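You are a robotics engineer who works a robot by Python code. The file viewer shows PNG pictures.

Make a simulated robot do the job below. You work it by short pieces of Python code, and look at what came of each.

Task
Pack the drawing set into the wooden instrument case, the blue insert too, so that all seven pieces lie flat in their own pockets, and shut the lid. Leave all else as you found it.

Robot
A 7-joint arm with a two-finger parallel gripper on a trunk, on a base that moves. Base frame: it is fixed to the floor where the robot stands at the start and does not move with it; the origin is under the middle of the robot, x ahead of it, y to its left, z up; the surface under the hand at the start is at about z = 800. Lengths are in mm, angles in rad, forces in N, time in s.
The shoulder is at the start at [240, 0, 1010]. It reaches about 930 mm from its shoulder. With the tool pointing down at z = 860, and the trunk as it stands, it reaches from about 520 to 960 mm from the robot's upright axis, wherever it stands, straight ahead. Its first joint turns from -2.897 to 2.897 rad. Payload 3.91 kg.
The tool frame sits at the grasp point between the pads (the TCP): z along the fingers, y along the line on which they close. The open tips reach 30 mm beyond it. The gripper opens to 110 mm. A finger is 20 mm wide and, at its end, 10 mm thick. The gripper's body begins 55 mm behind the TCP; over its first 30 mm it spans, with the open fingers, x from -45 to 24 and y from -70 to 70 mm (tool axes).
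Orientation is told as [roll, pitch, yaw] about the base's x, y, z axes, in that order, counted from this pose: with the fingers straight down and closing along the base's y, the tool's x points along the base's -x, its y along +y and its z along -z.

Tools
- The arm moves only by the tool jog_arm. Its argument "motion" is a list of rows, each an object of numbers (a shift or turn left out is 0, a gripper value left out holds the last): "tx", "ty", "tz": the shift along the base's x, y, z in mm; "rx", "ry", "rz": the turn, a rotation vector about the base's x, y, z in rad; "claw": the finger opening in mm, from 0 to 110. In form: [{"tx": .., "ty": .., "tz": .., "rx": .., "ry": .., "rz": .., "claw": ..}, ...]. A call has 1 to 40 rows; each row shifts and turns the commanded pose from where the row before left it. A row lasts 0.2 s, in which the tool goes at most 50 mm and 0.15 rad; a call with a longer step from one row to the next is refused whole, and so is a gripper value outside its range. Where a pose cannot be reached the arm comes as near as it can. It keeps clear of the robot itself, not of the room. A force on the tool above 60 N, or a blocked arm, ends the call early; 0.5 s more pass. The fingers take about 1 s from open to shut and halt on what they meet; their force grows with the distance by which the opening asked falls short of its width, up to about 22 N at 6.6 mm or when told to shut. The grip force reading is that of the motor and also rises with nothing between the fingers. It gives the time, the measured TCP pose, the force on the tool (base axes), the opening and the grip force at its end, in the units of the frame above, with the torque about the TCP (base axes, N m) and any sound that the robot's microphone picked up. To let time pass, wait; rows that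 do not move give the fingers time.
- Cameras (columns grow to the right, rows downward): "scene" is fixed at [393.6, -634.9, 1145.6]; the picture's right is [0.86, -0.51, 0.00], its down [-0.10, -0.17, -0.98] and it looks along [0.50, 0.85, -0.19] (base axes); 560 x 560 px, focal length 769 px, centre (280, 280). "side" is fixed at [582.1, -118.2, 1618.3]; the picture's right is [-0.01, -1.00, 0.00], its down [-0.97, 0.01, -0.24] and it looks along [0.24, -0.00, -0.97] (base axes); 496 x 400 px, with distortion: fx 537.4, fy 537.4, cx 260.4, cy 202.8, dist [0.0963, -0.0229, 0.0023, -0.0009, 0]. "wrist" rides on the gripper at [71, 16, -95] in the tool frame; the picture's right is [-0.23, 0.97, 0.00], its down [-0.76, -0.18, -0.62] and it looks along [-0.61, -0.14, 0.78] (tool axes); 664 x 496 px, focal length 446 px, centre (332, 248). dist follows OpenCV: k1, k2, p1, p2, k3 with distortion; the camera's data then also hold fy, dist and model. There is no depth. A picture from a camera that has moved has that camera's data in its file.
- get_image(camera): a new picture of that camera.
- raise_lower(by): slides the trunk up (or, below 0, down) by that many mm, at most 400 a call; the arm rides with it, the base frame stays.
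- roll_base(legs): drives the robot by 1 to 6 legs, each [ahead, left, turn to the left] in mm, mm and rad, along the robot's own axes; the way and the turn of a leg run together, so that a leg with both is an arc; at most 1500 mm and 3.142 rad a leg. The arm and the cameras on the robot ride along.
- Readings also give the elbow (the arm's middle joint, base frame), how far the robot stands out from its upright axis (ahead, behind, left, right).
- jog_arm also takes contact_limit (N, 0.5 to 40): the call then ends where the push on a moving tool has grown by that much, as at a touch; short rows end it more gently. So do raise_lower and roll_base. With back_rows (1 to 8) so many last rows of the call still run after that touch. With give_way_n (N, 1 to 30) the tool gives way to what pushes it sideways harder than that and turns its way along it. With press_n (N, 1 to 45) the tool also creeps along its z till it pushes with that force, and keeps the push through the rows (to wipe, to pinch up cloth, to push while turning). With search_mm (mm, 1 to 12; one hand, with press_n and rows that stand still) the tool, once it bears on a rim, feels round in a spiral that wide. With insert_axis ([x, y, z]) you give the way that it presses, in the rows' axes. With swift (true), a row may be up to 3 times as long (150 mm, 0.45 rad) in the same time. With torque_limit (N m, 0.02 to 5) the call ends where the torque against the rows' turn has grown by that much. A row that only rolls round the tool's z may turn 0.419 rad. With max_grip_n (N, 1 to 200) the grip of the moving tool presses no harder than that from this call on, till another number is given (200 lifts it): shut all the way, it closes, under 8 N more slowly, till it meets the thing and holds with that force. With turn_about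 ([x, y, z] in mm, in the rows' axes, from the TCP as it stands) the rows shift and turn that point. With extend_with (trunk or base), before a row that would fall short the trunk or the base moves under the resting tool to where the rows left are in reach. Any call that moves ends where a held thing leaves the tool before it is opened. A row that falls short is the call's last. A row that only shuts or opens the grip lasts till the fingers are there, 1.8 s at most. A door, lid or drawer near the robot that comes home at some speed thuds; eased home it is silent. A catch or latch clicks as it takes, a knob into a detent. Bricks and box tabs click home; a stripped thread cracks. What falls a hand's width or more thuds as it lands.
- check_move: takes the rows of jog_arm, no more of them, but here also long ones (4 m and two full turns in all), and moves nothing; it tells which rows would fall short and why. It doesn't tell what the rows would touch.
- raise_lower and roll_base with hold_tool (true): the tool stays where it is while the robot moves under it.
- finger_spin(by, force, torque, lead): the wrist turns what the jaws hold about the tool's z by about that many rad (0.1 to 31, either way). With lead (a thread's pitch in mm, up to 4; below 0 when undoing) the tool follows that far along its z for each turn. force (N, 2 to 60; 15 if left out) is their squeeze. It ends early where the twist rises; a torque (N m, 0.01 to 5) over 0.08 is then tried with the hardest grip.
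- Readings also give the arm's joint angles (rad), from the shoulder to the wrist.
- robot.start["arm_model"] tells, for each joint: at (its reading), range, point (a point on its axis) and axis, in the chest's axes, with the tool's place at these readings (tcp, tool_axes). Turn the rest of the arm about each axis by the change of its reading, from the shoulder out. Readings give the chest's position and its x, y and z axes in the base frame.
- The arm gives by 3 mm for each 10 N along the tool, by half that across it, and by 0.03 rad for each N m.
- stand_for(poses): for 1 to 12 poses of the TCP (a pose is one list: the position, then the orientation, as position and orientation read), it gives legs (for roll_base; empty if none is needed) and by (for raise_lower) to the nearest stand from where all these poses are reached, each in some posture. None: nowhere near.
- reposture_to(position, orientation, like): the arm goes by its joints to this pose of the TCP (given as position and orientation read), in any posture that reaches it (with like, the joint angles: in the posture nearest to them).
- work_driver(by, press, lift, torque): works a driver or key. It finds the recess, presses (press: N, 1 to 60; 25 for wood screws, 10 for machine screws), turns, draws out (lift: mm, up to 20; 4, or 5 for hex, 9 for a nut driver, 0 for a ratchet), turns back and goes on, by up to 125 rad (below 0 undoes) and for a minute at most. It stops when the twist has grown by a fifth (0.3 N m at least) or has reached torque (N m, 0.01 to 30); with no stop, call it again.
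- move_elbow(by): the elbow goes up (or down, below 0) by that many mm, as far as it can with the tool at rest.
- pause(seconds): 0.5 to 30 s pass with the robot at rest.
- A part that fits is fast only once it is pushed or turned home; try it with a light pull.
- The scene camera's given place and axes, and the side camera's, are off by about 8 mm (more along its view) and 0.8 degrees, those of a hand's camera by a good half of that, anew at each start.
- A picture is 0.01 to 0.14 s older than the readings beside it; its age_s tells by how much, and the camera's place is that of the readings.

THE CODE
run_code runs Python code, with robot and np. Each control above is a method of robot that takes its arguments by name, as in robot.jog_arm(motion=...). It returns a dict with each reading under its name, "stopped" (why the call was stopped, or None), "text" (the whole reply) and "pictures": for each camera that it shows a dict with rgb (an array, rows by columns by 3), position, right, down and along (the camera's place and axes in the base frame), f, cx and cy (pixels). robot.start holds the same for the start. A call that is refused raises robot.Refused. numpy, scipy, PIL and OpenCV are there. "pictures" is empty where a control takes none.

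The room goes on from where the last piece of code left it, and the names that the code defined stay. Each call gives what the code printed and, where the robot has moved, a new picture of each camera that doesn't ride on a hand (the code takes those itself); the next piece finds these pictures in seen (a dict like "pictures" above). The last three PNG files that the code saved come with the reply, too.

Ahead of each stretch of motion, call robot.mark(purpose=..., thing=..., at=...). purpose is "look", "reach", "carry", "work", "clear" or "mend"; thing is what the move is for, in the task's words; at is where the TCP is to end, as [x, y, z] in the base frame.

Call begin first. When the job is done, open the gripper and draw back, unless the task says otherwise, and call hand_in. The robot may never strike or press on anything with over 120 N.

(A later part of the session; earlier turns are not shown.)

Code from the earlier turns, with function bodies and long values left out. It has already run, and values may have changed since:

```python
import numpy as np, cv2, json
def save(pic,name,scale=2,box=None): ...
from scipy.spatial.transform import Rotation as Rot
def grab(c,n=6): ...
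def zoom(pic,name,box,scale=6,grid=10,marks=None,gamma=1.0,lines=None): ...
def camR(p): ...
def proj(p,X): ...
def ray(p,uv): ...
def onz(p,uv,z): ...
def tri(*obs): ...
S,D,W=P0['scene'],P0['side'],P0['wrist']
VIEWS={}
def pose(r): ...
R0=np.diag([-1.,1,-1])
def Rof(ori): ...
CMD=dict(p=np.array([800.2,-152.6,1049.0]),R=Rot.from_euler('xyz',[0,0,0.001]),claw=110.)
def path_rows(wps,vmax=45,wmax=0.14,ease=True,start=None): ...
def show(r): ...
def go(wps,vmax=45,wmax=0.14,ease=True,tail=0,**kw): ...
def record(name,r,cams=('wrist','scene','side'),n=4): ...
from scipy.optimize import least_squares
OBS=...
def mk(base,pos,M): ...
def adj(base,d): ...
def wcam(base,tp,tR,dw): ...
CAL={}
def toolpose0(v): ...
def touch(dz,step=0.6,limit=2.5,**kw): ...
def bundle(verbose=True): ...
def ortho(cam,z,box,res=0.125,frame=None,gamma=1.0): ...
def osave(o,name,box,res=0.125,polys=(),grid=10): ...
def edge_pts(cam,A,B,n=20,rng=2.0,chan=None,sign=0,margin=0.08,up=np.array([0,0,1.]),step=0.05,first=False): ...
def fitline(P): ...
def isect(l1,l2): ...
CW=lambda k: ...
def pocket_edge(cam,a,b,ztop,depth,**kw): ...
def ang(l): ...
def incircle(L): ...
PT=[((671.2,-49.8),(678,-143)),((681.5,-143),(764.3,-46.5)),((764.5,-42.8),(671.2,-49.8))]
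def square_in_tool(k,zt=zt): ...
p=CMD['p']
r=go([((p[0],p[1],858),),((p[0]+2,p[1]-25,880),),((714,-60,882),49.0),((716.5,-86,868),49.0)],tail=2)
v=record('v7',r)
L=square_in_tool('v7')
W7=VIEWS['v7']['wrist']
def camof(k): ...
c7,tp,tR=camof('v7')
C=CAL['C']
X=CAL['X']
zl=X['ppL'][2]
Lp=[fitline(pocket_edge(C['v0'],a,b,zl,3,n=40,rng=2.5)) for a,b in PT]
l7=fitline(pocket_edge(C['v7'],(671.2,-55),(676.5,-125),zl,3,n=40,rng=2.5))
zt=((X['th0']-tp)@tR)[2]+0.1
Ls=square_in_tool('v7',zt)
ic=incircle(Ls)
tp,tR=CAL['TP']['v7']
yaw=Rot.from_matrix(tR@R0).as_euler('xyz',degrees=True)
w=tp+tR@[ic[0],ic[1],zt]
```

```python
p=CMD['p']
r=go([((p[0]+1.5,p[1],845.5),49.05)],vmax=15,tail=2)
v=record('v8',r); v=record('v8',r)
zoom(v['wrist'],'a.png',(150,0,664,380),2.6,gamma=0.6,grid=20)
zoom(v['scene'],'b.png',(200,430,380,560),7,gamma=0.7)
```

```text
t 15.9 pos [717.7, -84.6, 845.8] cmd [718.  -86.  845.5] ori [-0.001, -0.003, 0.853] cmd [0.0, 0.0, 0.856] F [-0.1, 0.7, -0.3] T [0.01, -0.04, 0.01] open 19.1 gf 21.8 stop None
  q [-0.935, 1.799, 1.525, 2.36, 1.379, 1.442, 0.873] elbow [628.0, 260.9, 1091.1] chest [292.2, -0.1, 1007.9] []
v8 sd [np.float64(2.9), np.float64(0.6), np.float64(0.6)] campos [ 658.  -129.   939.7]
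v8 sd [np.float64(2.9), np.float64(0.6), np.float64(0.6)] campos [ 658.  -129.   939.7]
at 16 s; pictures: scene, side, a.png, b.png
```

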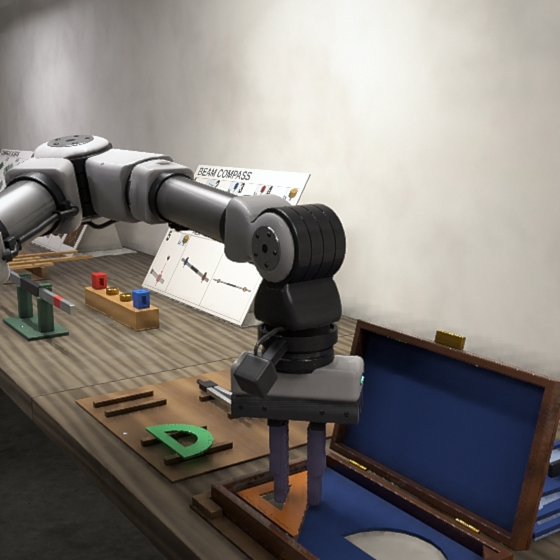

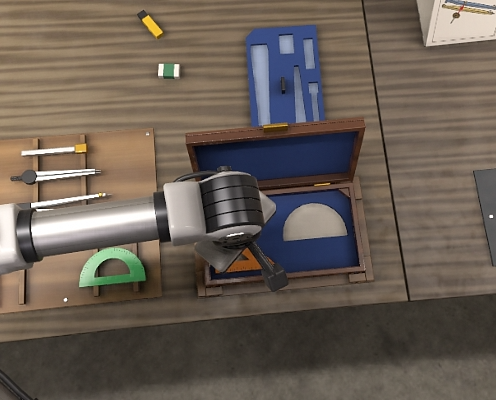

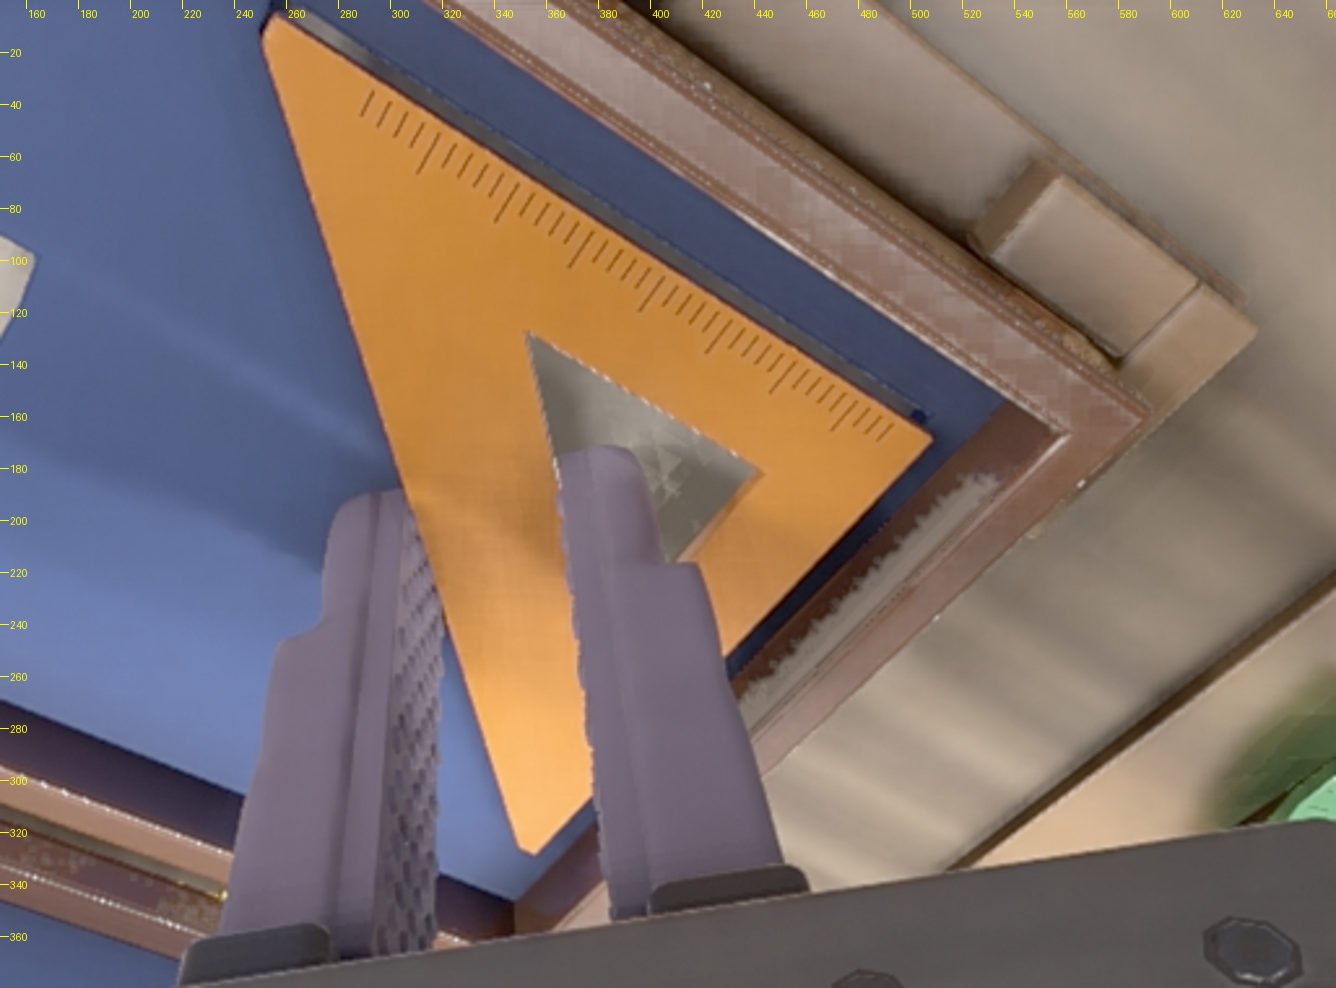

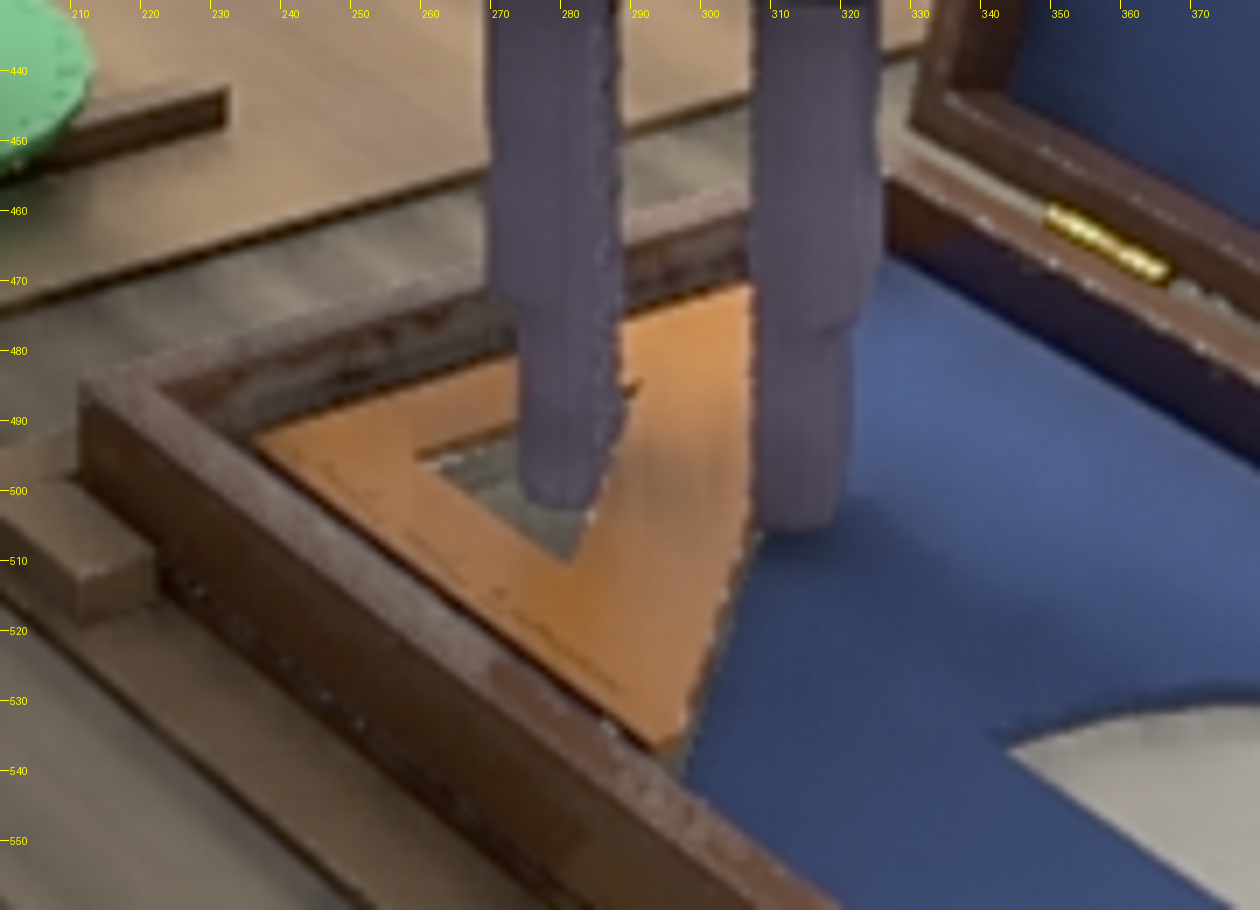

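```python
W8=VIEWS['v8']['wrist']
zoom(W8,'a.png',(480,120,610,200),9,gamma=0.5)
zoom(W8,'b.png',(120,0,290,120),7,gamma=0.5)
def localize(k,pts,verbose=True,sp=0.7,sr=0.001):
    """pts: list of (world point, pixel)"""
    tp0,tR0=toolpose0(VIEWS[k]); Xs=np.array([p[0] for p in pts],float); uv=np.array([p[1] for p in pts],float)
    def f(d): return tp0+d[:3],Rot.from_rotvec(d[3:]).as_matrix()@tR0
    def res(d): return np.r_[((proj(wcam(W,*f(d),CAL['dw']),Xs)-uv)/0.5).ravel(),d[:3]/sp,d[3:]/sr]
    s=least_squares(res,np.zeros(6),loss='soft_l1',x_scale='jac'); tp,tR=f(s.x)
    if verbose: print(k,'tcp',tp,'d',s.x[:3],s.x[3:]*1000,'res px',s.fun[:-6]*0.5,'rpy',Rot.from_matrix(tR@R0).as_euler('xyz',degrees=True))
    CAL['TP'][k]=(tp,tR); return tp,tR
c8,tp,tR=camof('v8');print(tp,{n:proj(c8,X[n]) for n in ['ppL','pt0','cInFL','cOutFL']})
```

```text
[717.52 -85.49 845.38] {'ppL': array([165.3 ,  95.64]), 'pt0': array([508.33, 156.58]), 'cInFL': array([559.8 , 164.55]), 'cOutFL': array([593.56, 156.6 ])}
at 16 s; pictures: a.png, b.png
```

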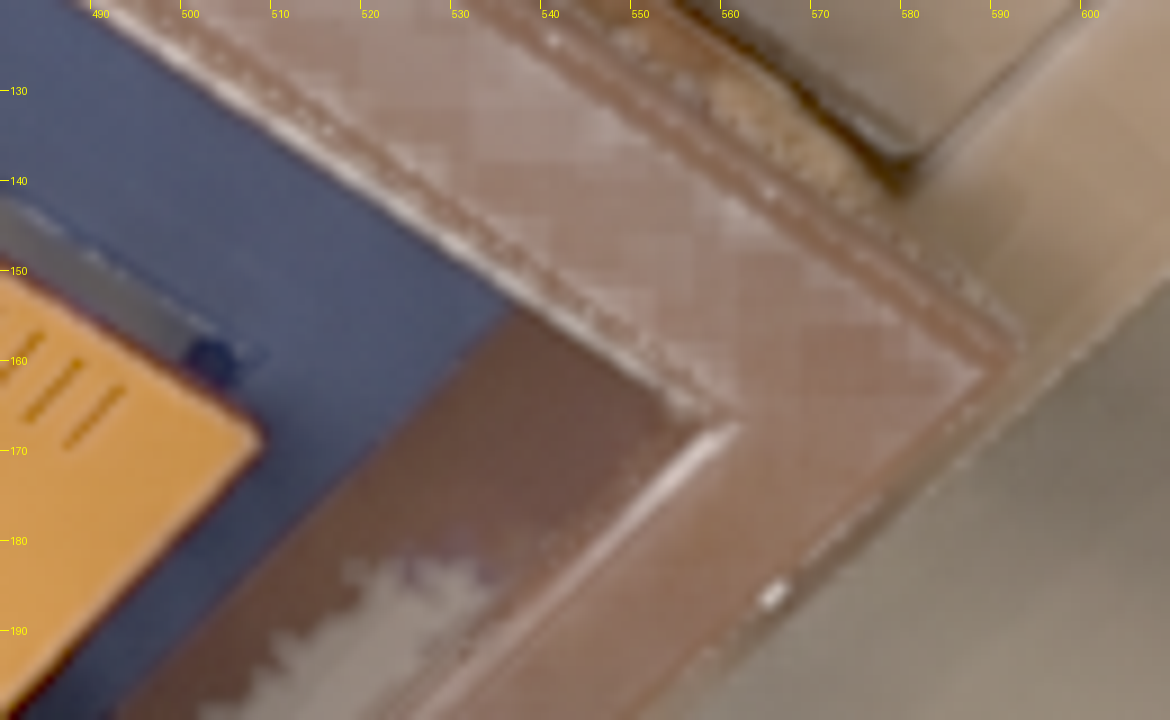

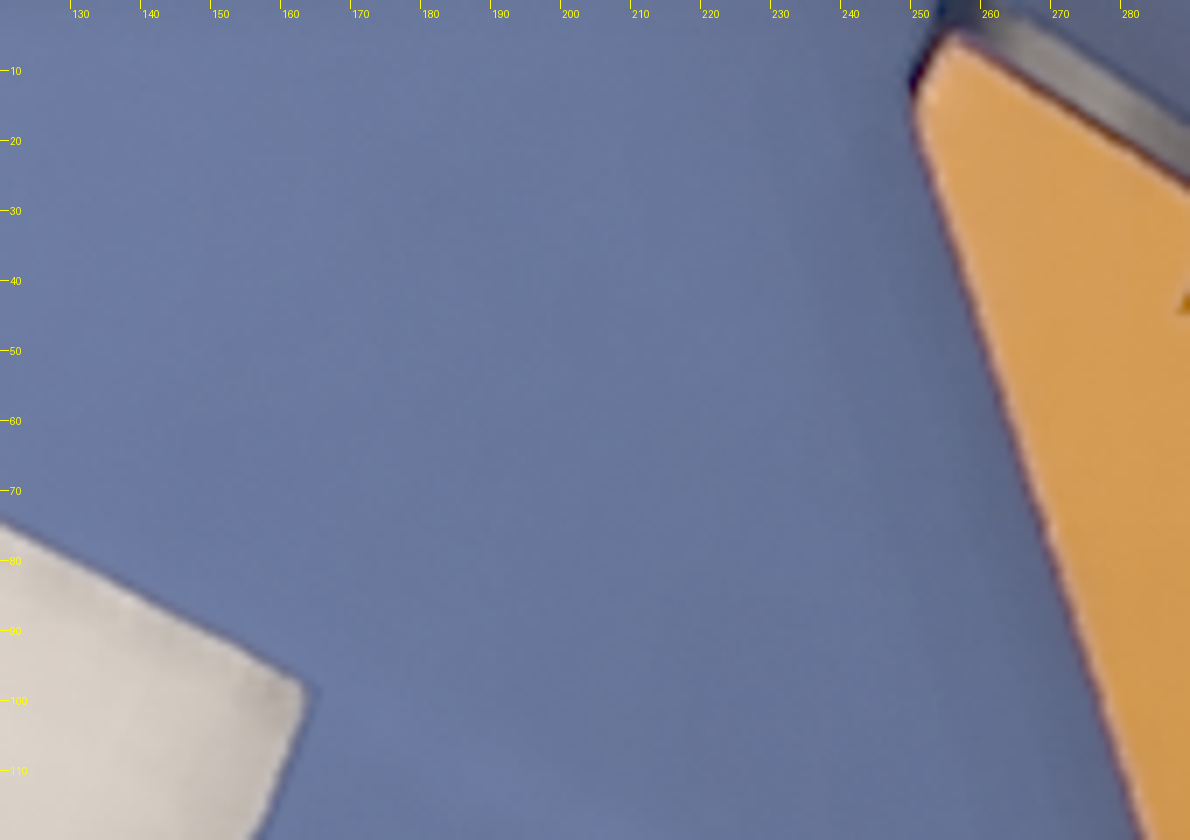

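```python
tp,tR=localize('v8',[(X['ppL'],(164.3,98.2)),(X['pt0'],(507.8,159.5)),(X['cInFL'],(559.8,167)),(X['cOutFL'],(593.3,159))])
w=tp+tR@[ic[0],ic[1],zt];print('incentre now',w,'error',w[:2]-incircle(Lp)[:2]); print('corner now',tp+tR@[*isect(Ls[0],Ls[1]),zt],'pocket corner',isect(Lp[0],Lp[2]))
```

```text
v8 tcp [716.97 -85.63 844.67] d [-0.54 -0.14 -0.71] [ 0.    0.08 -0.07] res px [ 0.05 -0.04  0.2  -0.57 -0.27  0.12  0.04  0.18] rpy [ 0.  -0.1 48.9]
incentre now [702.11 -75.3  817.79] error [0.05 0.19]
corner now [671.95 -49.44 817.79] pocket corner [671.16 -48.96]
at 16 s; pictures: none, as the robot has not moved
```

```python
r=touch(-4.2,step=0.6,limit=2.5)
CMD['p'][2]=843.2
robot.mark(purpose='clear',thing='set square',at=[718,-86,870])
r=robot.jog_arm(motion=[dict(tz=0.3),dict(claw=24.),dict(tz=0.),dict(tz=0.)]);CMD['p'][2]+=0.3;CMD['claw']=24.;show(r)
v=record('v9',r); v=record('v9',r)
zoom(v['wrist'],'a.png',(150,0,664,380),2.6,gamma=0.6,grid=20)
zoom(v['scene'],'b.png',(200,430,380,560),7,gamma=0.7)
```

```text
clock: 18.3
position: [717.2, -85.4, 843.5]
orientation: [-0.001, -0.003, 0.853]
ft_force: [0.5, 0.2, 0.2]
ft_torque: [0.0, -0.01, -0.02]
opening: 19.1
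gripper_force: 22.0
joint angles: [-0.934, 1.798, 1.532, 2.361, 1.386, 1.438, 0.871]
elbow: [626.7, 263.4, 1088.9]
joints allow a turn about the tool's z of: [2.094, -3.84]
trunk travel left (down, up): [-522.0, 160.0]
robot x, y, heading: [150.2, -0.3, 0.003]
stands out: [624.0, 340.0, 340.0, 340.0]
chest position: [292.2, -0.1, 1007.8]
chest axes: [[1.0, 0.002, 0.0], [-0.002, 1.0, 0.0], [0.0, 0.0, 1.0]]
stopped in row 8: the force on the tool changed by as much as was asked; the commanded pose now lies on the row's line, as far along as the tool got
t 18.3 pos [717.2, -85.4, 843.5] cmd [718.  -86.  845.5] ori [-0.001, -0.003, 0.853] cmd [0.0, 0.0, 0.856] F [0.5, 0.2, 0.2] T [0.0, -0.01, -0.02] open 19.1 gf 22.0 stop stopped in row 8: the force on the tool changed by as much as was asked; the commanded pose now lies on the row's line, as far along as the tool got
  q [-0.934, 1.798, 1.532, 2.361, 1.386, 1.438, 0.871] elbow [626.7, 263.4, 1088.9] chest [292.2, -0.1, 1007.8] []
t 19.3 pos [717.1, -85.4, 843.7] cmd [718.  -86.  843.5] ori [-0.001, -0.003, 0.853] cmd [0.0, 0.0, 0.856] F [-0.5, 0.2, 1.3] T [0.05, -0.02, 0.0] open 23.7 gf 0.1 stop None
  q [-0.934, 1.798, 1.532, 2.361, 1.386, 1.438, 0.871] elbow [626.7, 263.4, 1088.9] chest [292.2, -0.1, 1007.8] []
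v9 sd [np.float64(4.4), np.float64(0.6), np.float64(0.6)] campos [ 657.3 -128.9  937.5]
v9 sd [np.float64(1.7), np.float64(0.6), np.float64(0.6)] campos [ 657.3 -128.9  937.5]
at 19 s; pictures: scene, side, a.png, b.png
```

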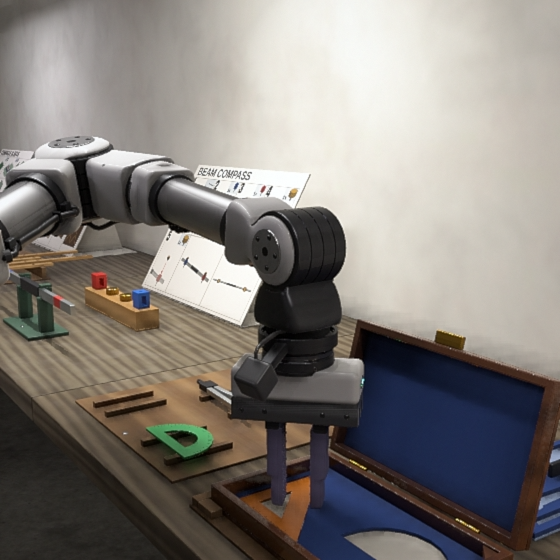

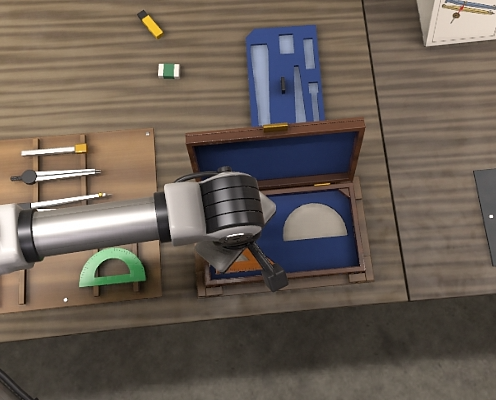

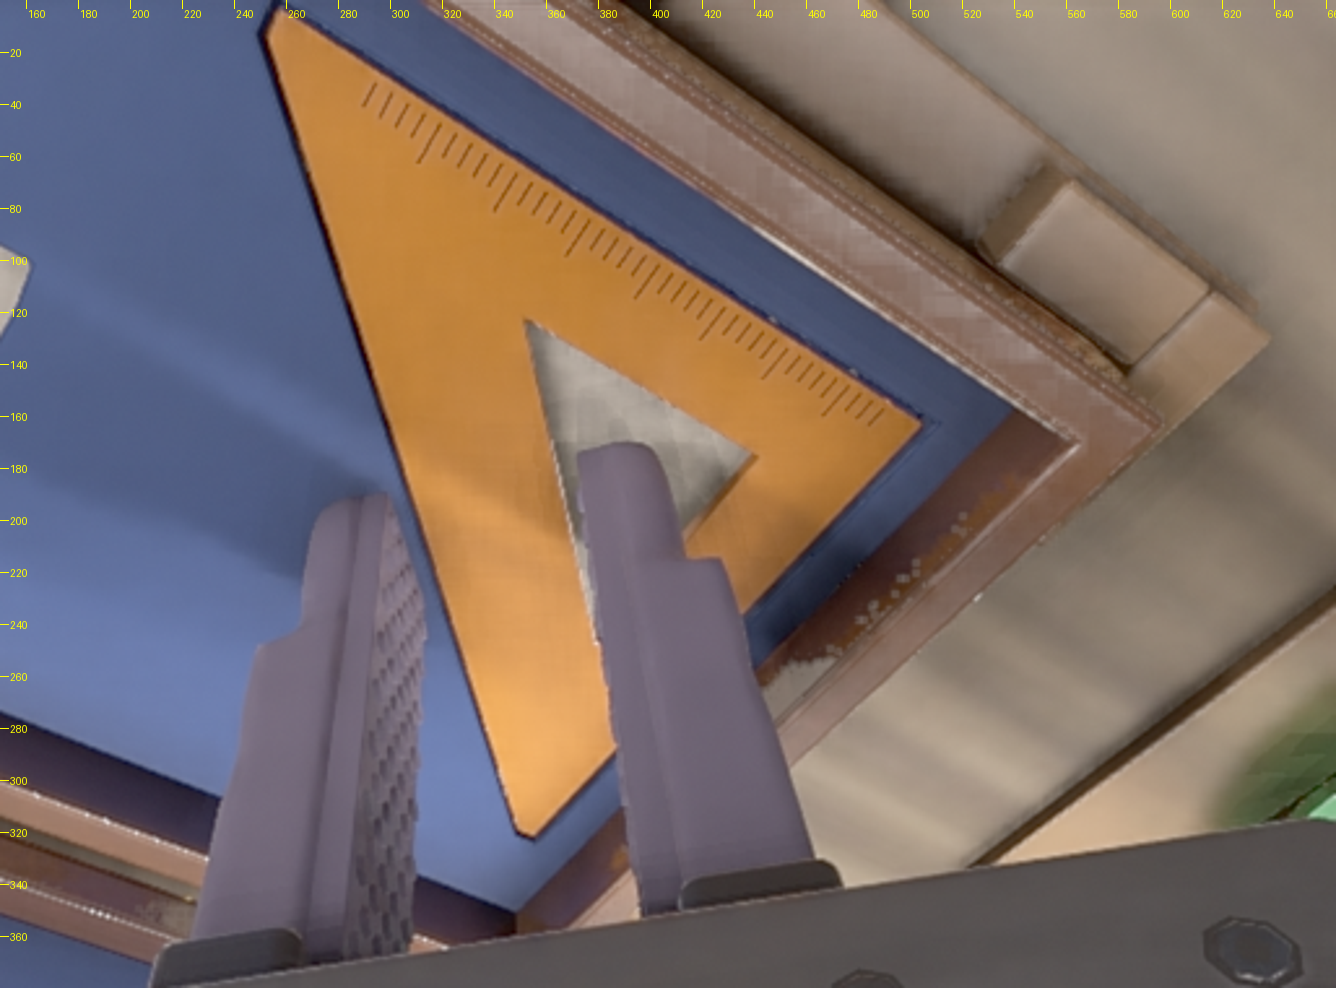

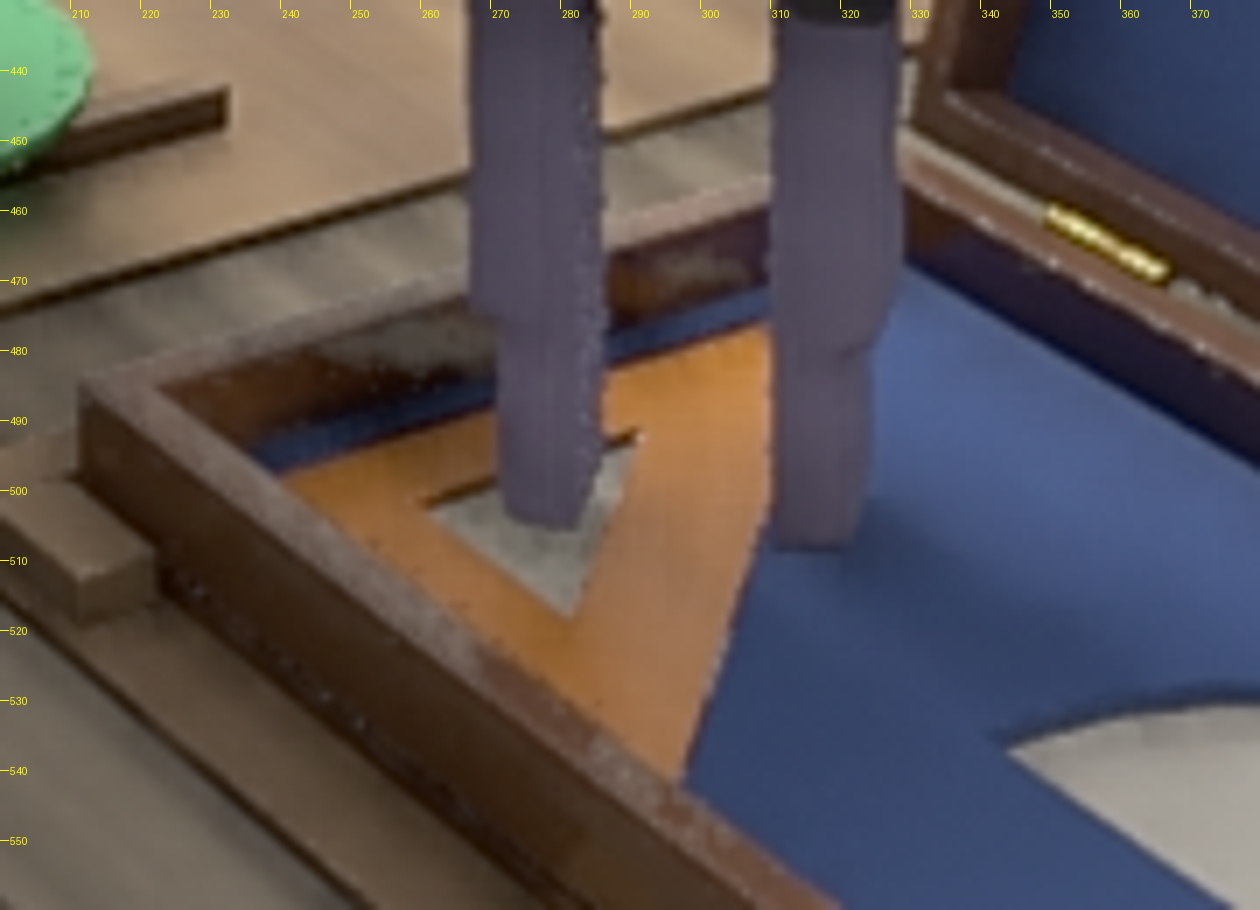

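```python
print([X[k] for k in ['pL','pR','phL','phR']])
p=CMD['p']
wps=[((p[0],p[1],866),),((708,-55,882),57,20),((672,85,884),92,20),((668.5,102,872),94,20)]
rows,_=path_rows(wps);print(robot.check_move(motion=rows+[dict(tz=-30.)])['text'])
robot.mark(purpose='reach',thing='protractor',at=[668,102,842])
r=go(wps,tail=2)
v=record('v10',r); v=record('v10',r); save(v['wrist'],'a.png',2)
```

```text
[array([657.63, 149.96, 814.88]), array([664.14,  51.52, 814.87]), array([670.97, 128.79, 814.89]), array([675.08,  76.94, 814.88])]
every row is in reach
t 21.4 pos [668.2, 102.6, 872.1] cmd [668.5 102.  872. ] ori [-0.004, -0.002, 1.639] cmd [0.0, 0.0, 1.641] F [0.2, 0.4, 0.5] T [0.03, 0.01, 0.02] open 19.8 gf 0.0 stop None
  q [-1.628, 1.801, 1.401, 2.475, 1.302, 1.492, 0.649] elbow [408.4, 351.8, 1096.9] chest [292.2, -0.2, 1007.9] []
v10 sd [np.float64(1.1), np.float64(0.6), np.float64(0.6)] campos [656.  30. 967.]
v10 sd [np.float64(4.4), np.float64(0.6), np.float64(0.6)] campos [656.  30. 967.]
at 21 s; pictures: scene, side, a.png
```

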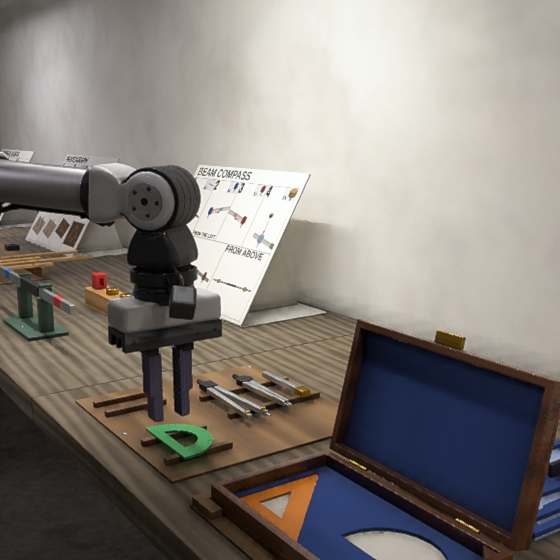

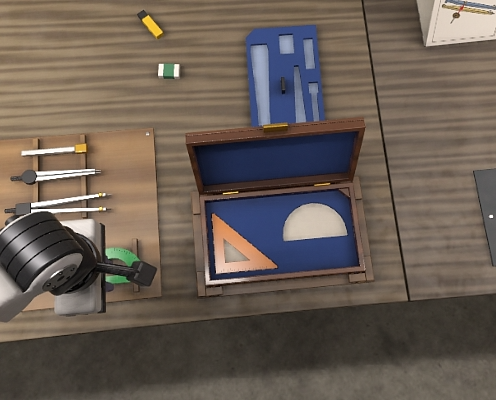

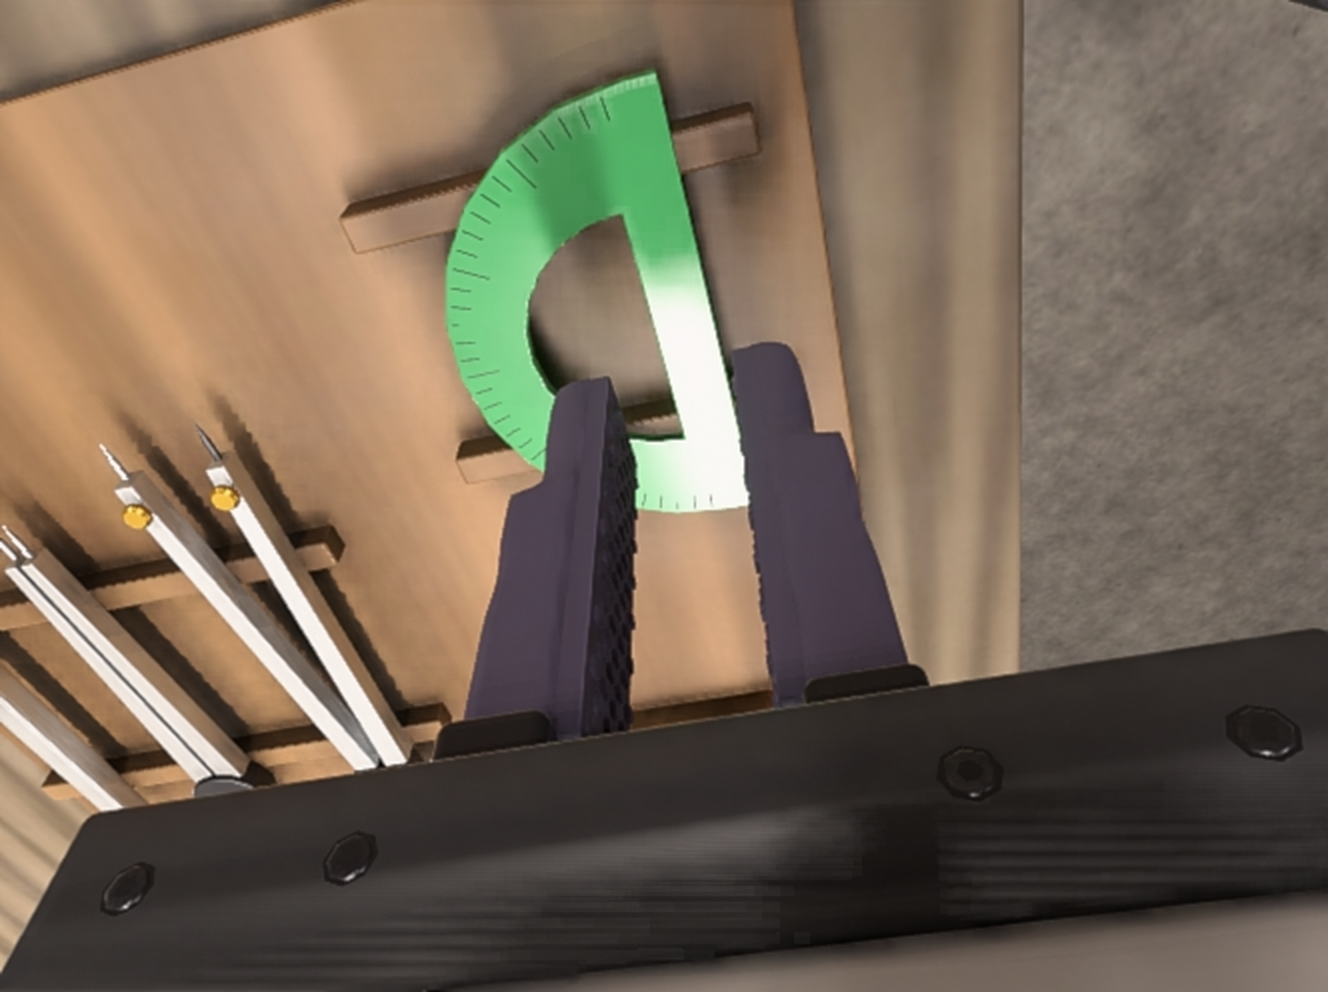

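```python
W10=VIEWS['v10']['wrist']
zoom(W10,'a.png',(160,20,400,270),5,gamma=1)
zoom(W10,'b.png',(0,190,200,330),6,gamma=1)
```

```text
at 21 s; pictures: a.png, b.png
```

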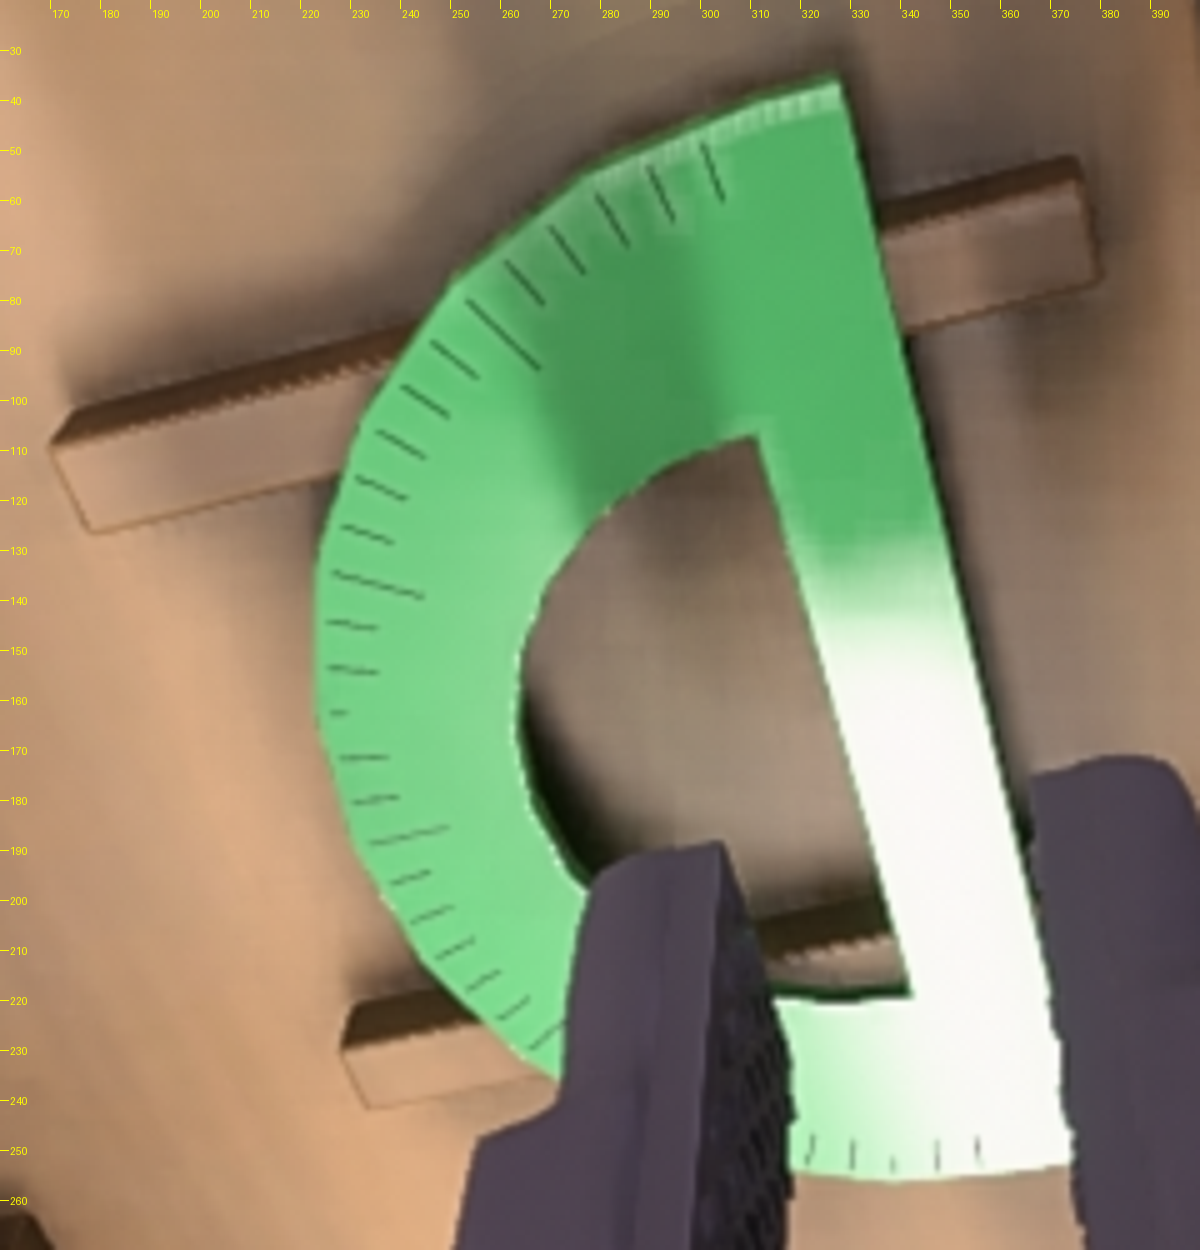

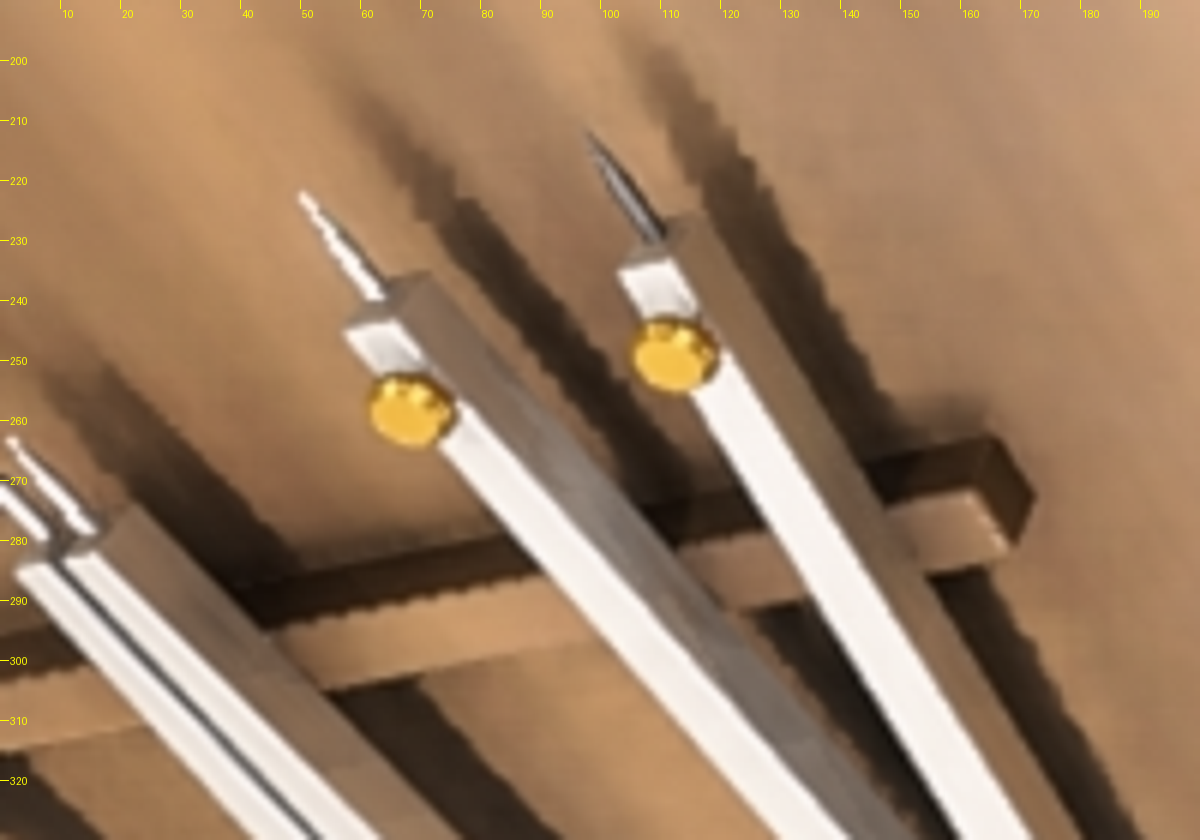

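```python
OBS['pR'].pop('v7')
for n,uv in dict(pR=(327.8,36.7),phR=(311.3,106.7),phL=(342.7,219.3),brassA=(112.3,249.5),brassB=(68.3,258.8)).items(): OBS[n]['v10']=uv
for n,uv in dict(ppL=(164.3,98.2),pt0=(507.8,159.5),cInFL=(559.8,167),cOutFL=(593.3,159)).items(): OBS[n]['v8']=uv
bundle(False)
C=CAL['C'];X=CAL['X'];zl=X['ppL'][2];tp,tR=CAL['TP']['v10'];print(zl,tp,Rot.from_matrix(tR@R0).as_euler('xyz',degrees=True))
for n in ['pL','pR','phL','phR']: print(n,X[n],(X[n]-tp)@tR)
zp=X['pR'][2]
lo=fitline(edge_pts(C['v10'],X['pR'],X['pR']*0.4+X['pL']*0.6,chan=(0,1,0),n=30));li=fitline(edge_pts(C['v10'],X['phR'],X['phL'],chan=(0,1,0),n=30))
print(lo,ang(lo),li,ang(li))
```

```text
cost 48.5822028695825 S [-10.34  -5.42   3.84] [0.05 0.5  0.66] D [ 1.78 -1.48 -0.71] [ 0.39 -0.03 -0.47]
W [13.82 -0.52 -9.63] [-0.49  0.06  0.05] sd [0.45 0.34 0.69] [0.09 0.13 0.11] fing [-0.99 -0.55  0.8 ]
v0 [ 648.25 -154.05 1049.35] [-0.    0.05  0.15] [-0.01  0.41 -0.32]
v1 [ 799.9  -152.21 1048.82] [0.03 0.33 0.79] [ 0.03 -0.07 -0.24]
v10 [668.14 102.47 872.04] [ 0.11  0.24 -0.04] [0.04 0.11 0.05]
v2 [ 735.5    20.27 1000.5 ] [ 0.34 -0.03  0.03] [ 0.21 -0.56  0.7 ]
v3 [688.49 231.08 885.46] [-0.33 -0.18  0.55] [-0.39 -0.01 -0.44]
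v4 [690.49 233.2  841.92] [ 0.92 -0.33 -0.48] [-0.08 -0.18  0.59]
v7 [715.53 -85.82 867.61] [-0.28  0.09 -0.22] [0.01 0.05 0.15]
v8 [717.09 -85.65 844.77] [-0.43 -0.15 -0.61] [-0.02  0.05 -0.01]
fingres [ 0.09 -0.93  0.14 -0.12  0.64  1.57  0.32  1.55  0.22 -0.3  -0.32 -0.51 -0.84  0.  ]
toolres [-0.08  0.03  0.6   0.25 -0.59  0.2  -0.01  0.11  0.27  0.16  0.55 -0.36]
lidOTL [826.42 -22.22 955.66] [0.64 0.63 1.01] {'S': [0.2, 0.9], 'v1': [0.5, -0.0], 'v2': [-1.0, -0.2], 'D': [-0.6, -0.5]}
812.5834185634452 [668.14 102.47 872.04] [-0.13 -0.1  93.87]
pL [657.61 149.76 815.19] [-47.79   7.45  56.92]
pR [664.77  53.7  815.17] [48.52  6.78 56.77]
phL [670.68 128.28 815.2 ] [-25.48  -4.14  56.89]
phR [674.79  76.39 815.19] [26.56 -4.74 56.81]
(array([662.27,  84.26]), array([-0.08,  1.  ]), np.float64(0.029596496116535177), np.int64(27)) 94.46656644690808 (array([672.65, 102.33]), array([-0.08,  1.  ]), np.float64(0.06352229095662279), np.int64(30)) 94.45784483607527
at 21 s; pictures: none, as the robot has not moved
```

```python
p=CMD['p']
r=go([((p[0]-1.35,p[1]-0.2,850),94.6),((p[0]-1.35,p[1]-0.2,842.3),94.6)],vmax=15,tail=2)
v=record('v11',r); v=record('v11',r)
zoom(v['wrist'],'a.png',(140,30,440,340),4,gamma=1)
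zoom(v['scene'],'b.png',(125,385,245,475),10,gamma=0.8)
```

```text
t 22.5 pos [665.8, 101.9, 843.0] cmd [667.15 101.8  842.3 ] ori [-0.004, -0.004, 1.648] cmd [0.0, 0.0, 1.651] F [0.4, 0.4, 0.5] T [0.02, 0.01, 0.02] open 19.8 gf 0.1 stop None
  q [-1.618, 1.775, 1.496, 2.499, 1.393, 1.452, 0.618] elbow [410.7, 353.6, 1086.6] chest [292.2, -0.1, 1007.9] []
v11 sd [np.float64(3.6), np.float64(0.6), np.float64(0.6)] campos [654.7  29.  937.4]
v11 sd [np.float64(3.8), np.float64(0.6), np.float64(0.6)] campos [654.7  29.  937.4]
at 23 s; pictures: scene, side, a.png, b.png
```

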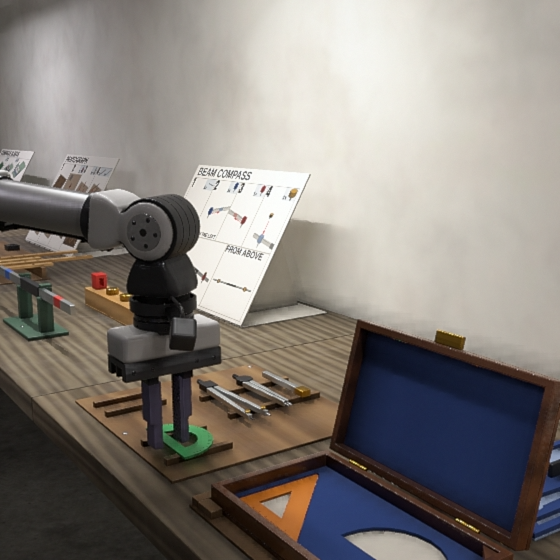

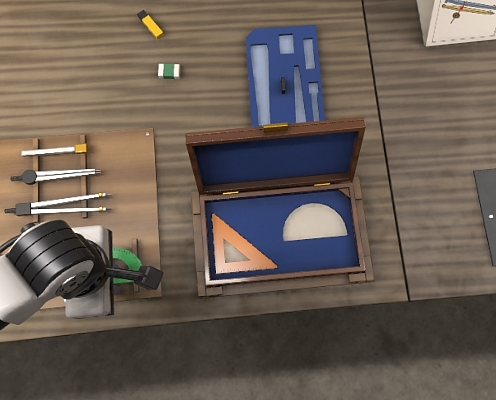

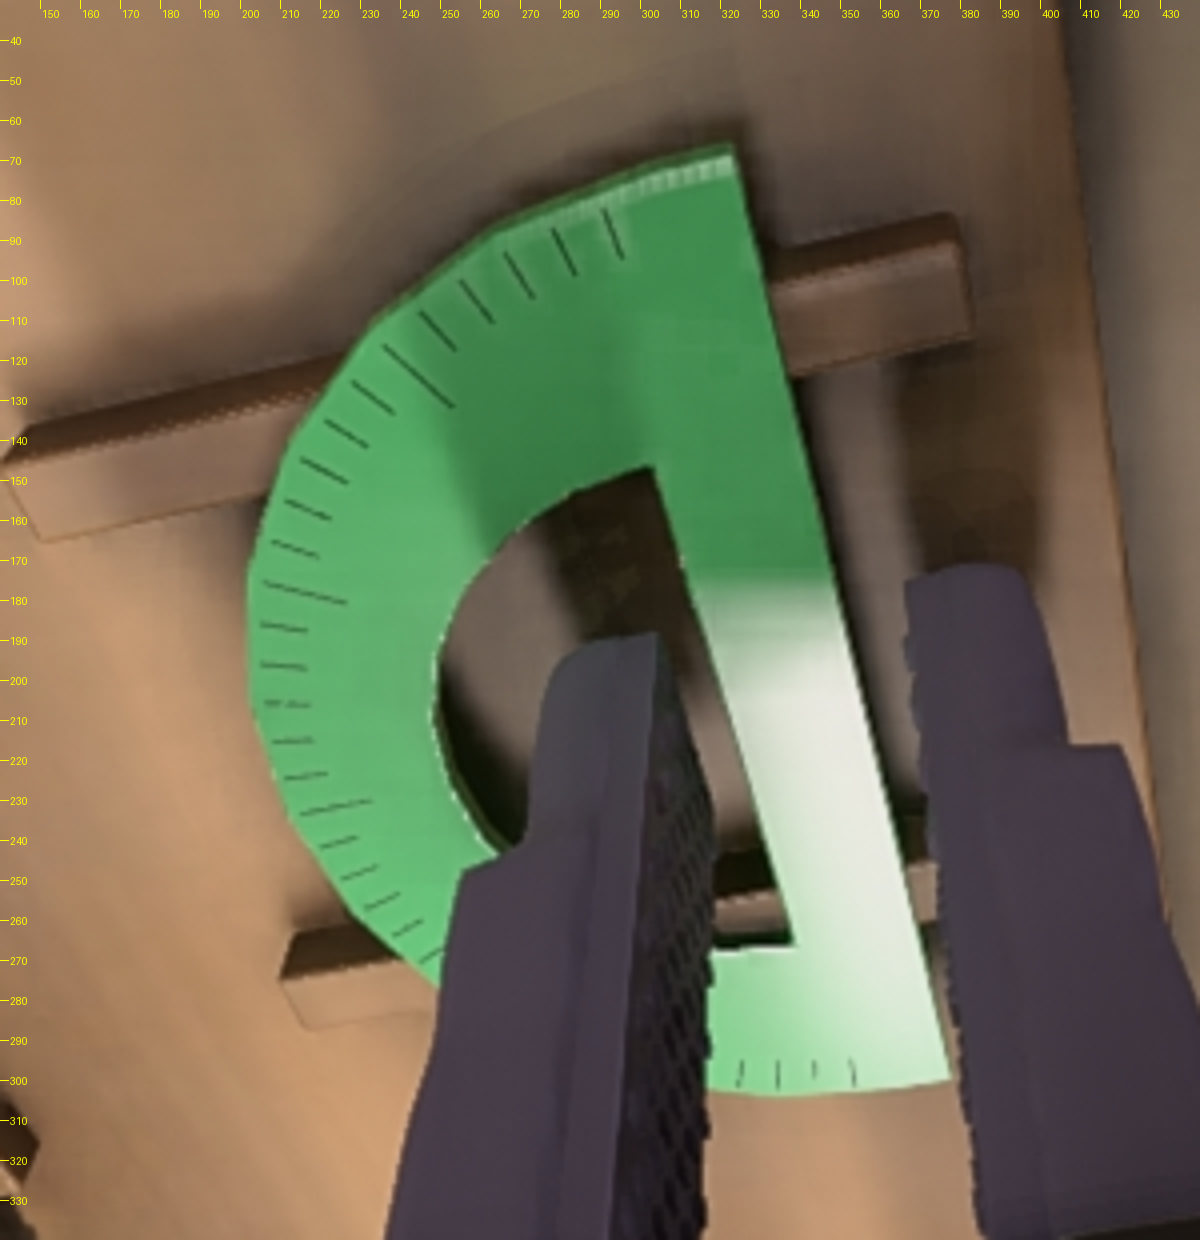

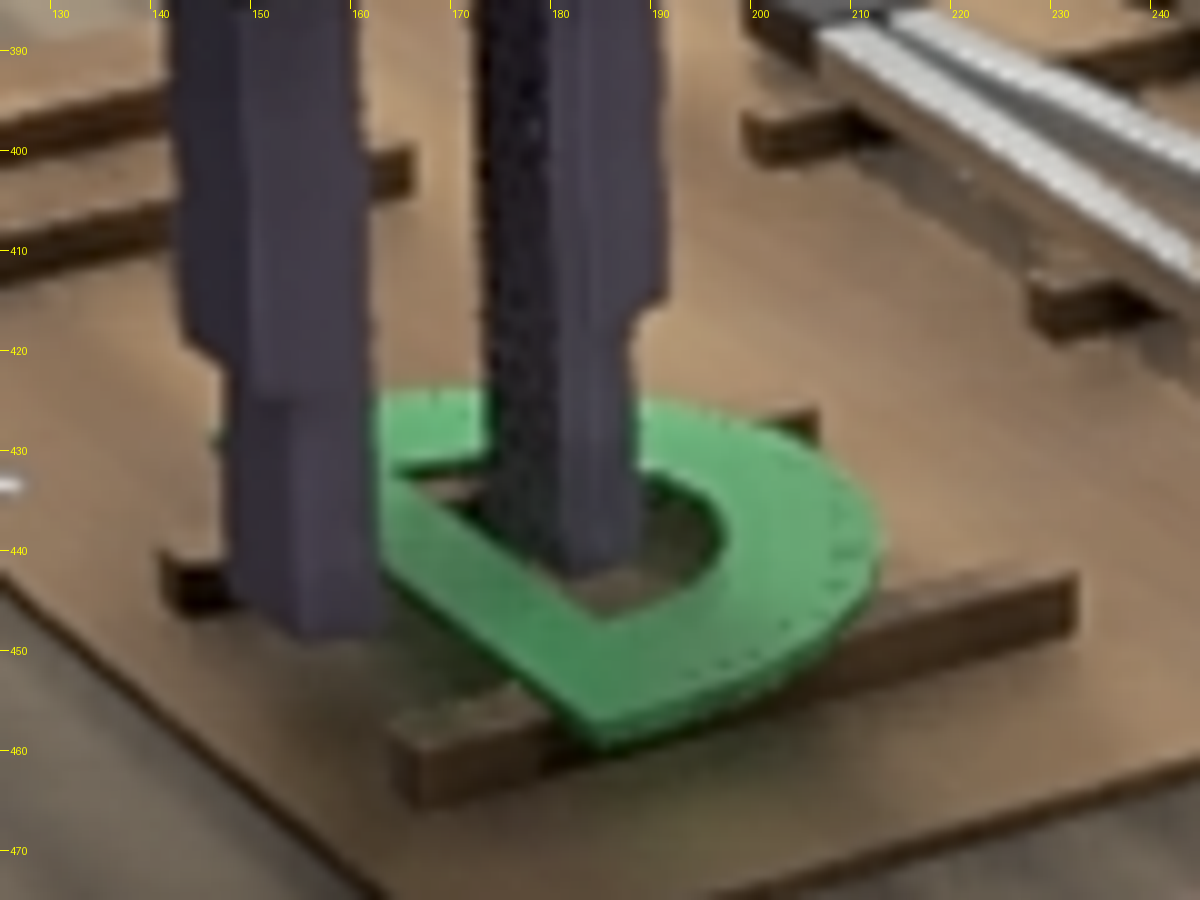

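```python
tp,tR=localize('v11',[(X['pR'],(323.3,68.3)),(X['phR'],(303.2,146.2)),(X['phL'],(339.2,266.3)),(X['pL'],(377.7,299.7))])
T={n:(X[n]-tp)@tR for n in ['pL','pR','phL','phR']};print(T)
ztp=np.mean([t[2] for t in T.values()])
if 26<ztp<27.6:
    r=robot.jog_arm(motion=[dict(claw=0.),dict(tz=0.),dict(tz=0.)]);CMD['claw']=0.;show(r)
    v=record('v12',r); v=record('v12',r)
    box2=(-60,60,-60,30)
    osave(ortho(CW('v12'),ztp,box2,0.12),'b.png',box2,0.12)
```

```text
v11 tcp [666.16 101.17 842.5 ] d [ 0.06 -0.5  -0.15] [ 0.09  0.04 -0.18] res px [-0.18  0.07  0.48 -0.3   0.01 -0.35 -0.27  1.05] rpy [-0.13 -0.18 94.43]
{'pL': array([-49.01,   4.85,  27.45]), 'pR': array([47.31,  5.12, 27.17]), 'phL': array([-26.59,  -6.53,  27.39]), 'phR': array([25.46, -6.62, 27.24])}
t 23.7 pos [665.7, 101.9, 843.1] cmd [667.15 101.8  842.3 ] ori [-0.004, -0.004, 1.648] cmd [0.0, 0.0, 1.651] F [0.2, 0.1, 0.8] T [0.0, 0.02, -0.01] open 11.2 gf 21.9 stop None
  q [-1.618, 1.775, 1.494, 2.499, 1.393, 1.452, 0.618] elbow [410.7, 353.6, 1086.6] chest [292.2, -0.1, 1007.8] []
v12 sd [np.float64(3.3), np.float64(0.6), np.float64(0.6)] campos [654.7  29.  937.4]
v12 sd [np.float64(2.4), np.float64(0.6), np.float64(0.6)] campos [654.7  29.  937.4]
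at 24 s; pictures: scene, side, b.png
```

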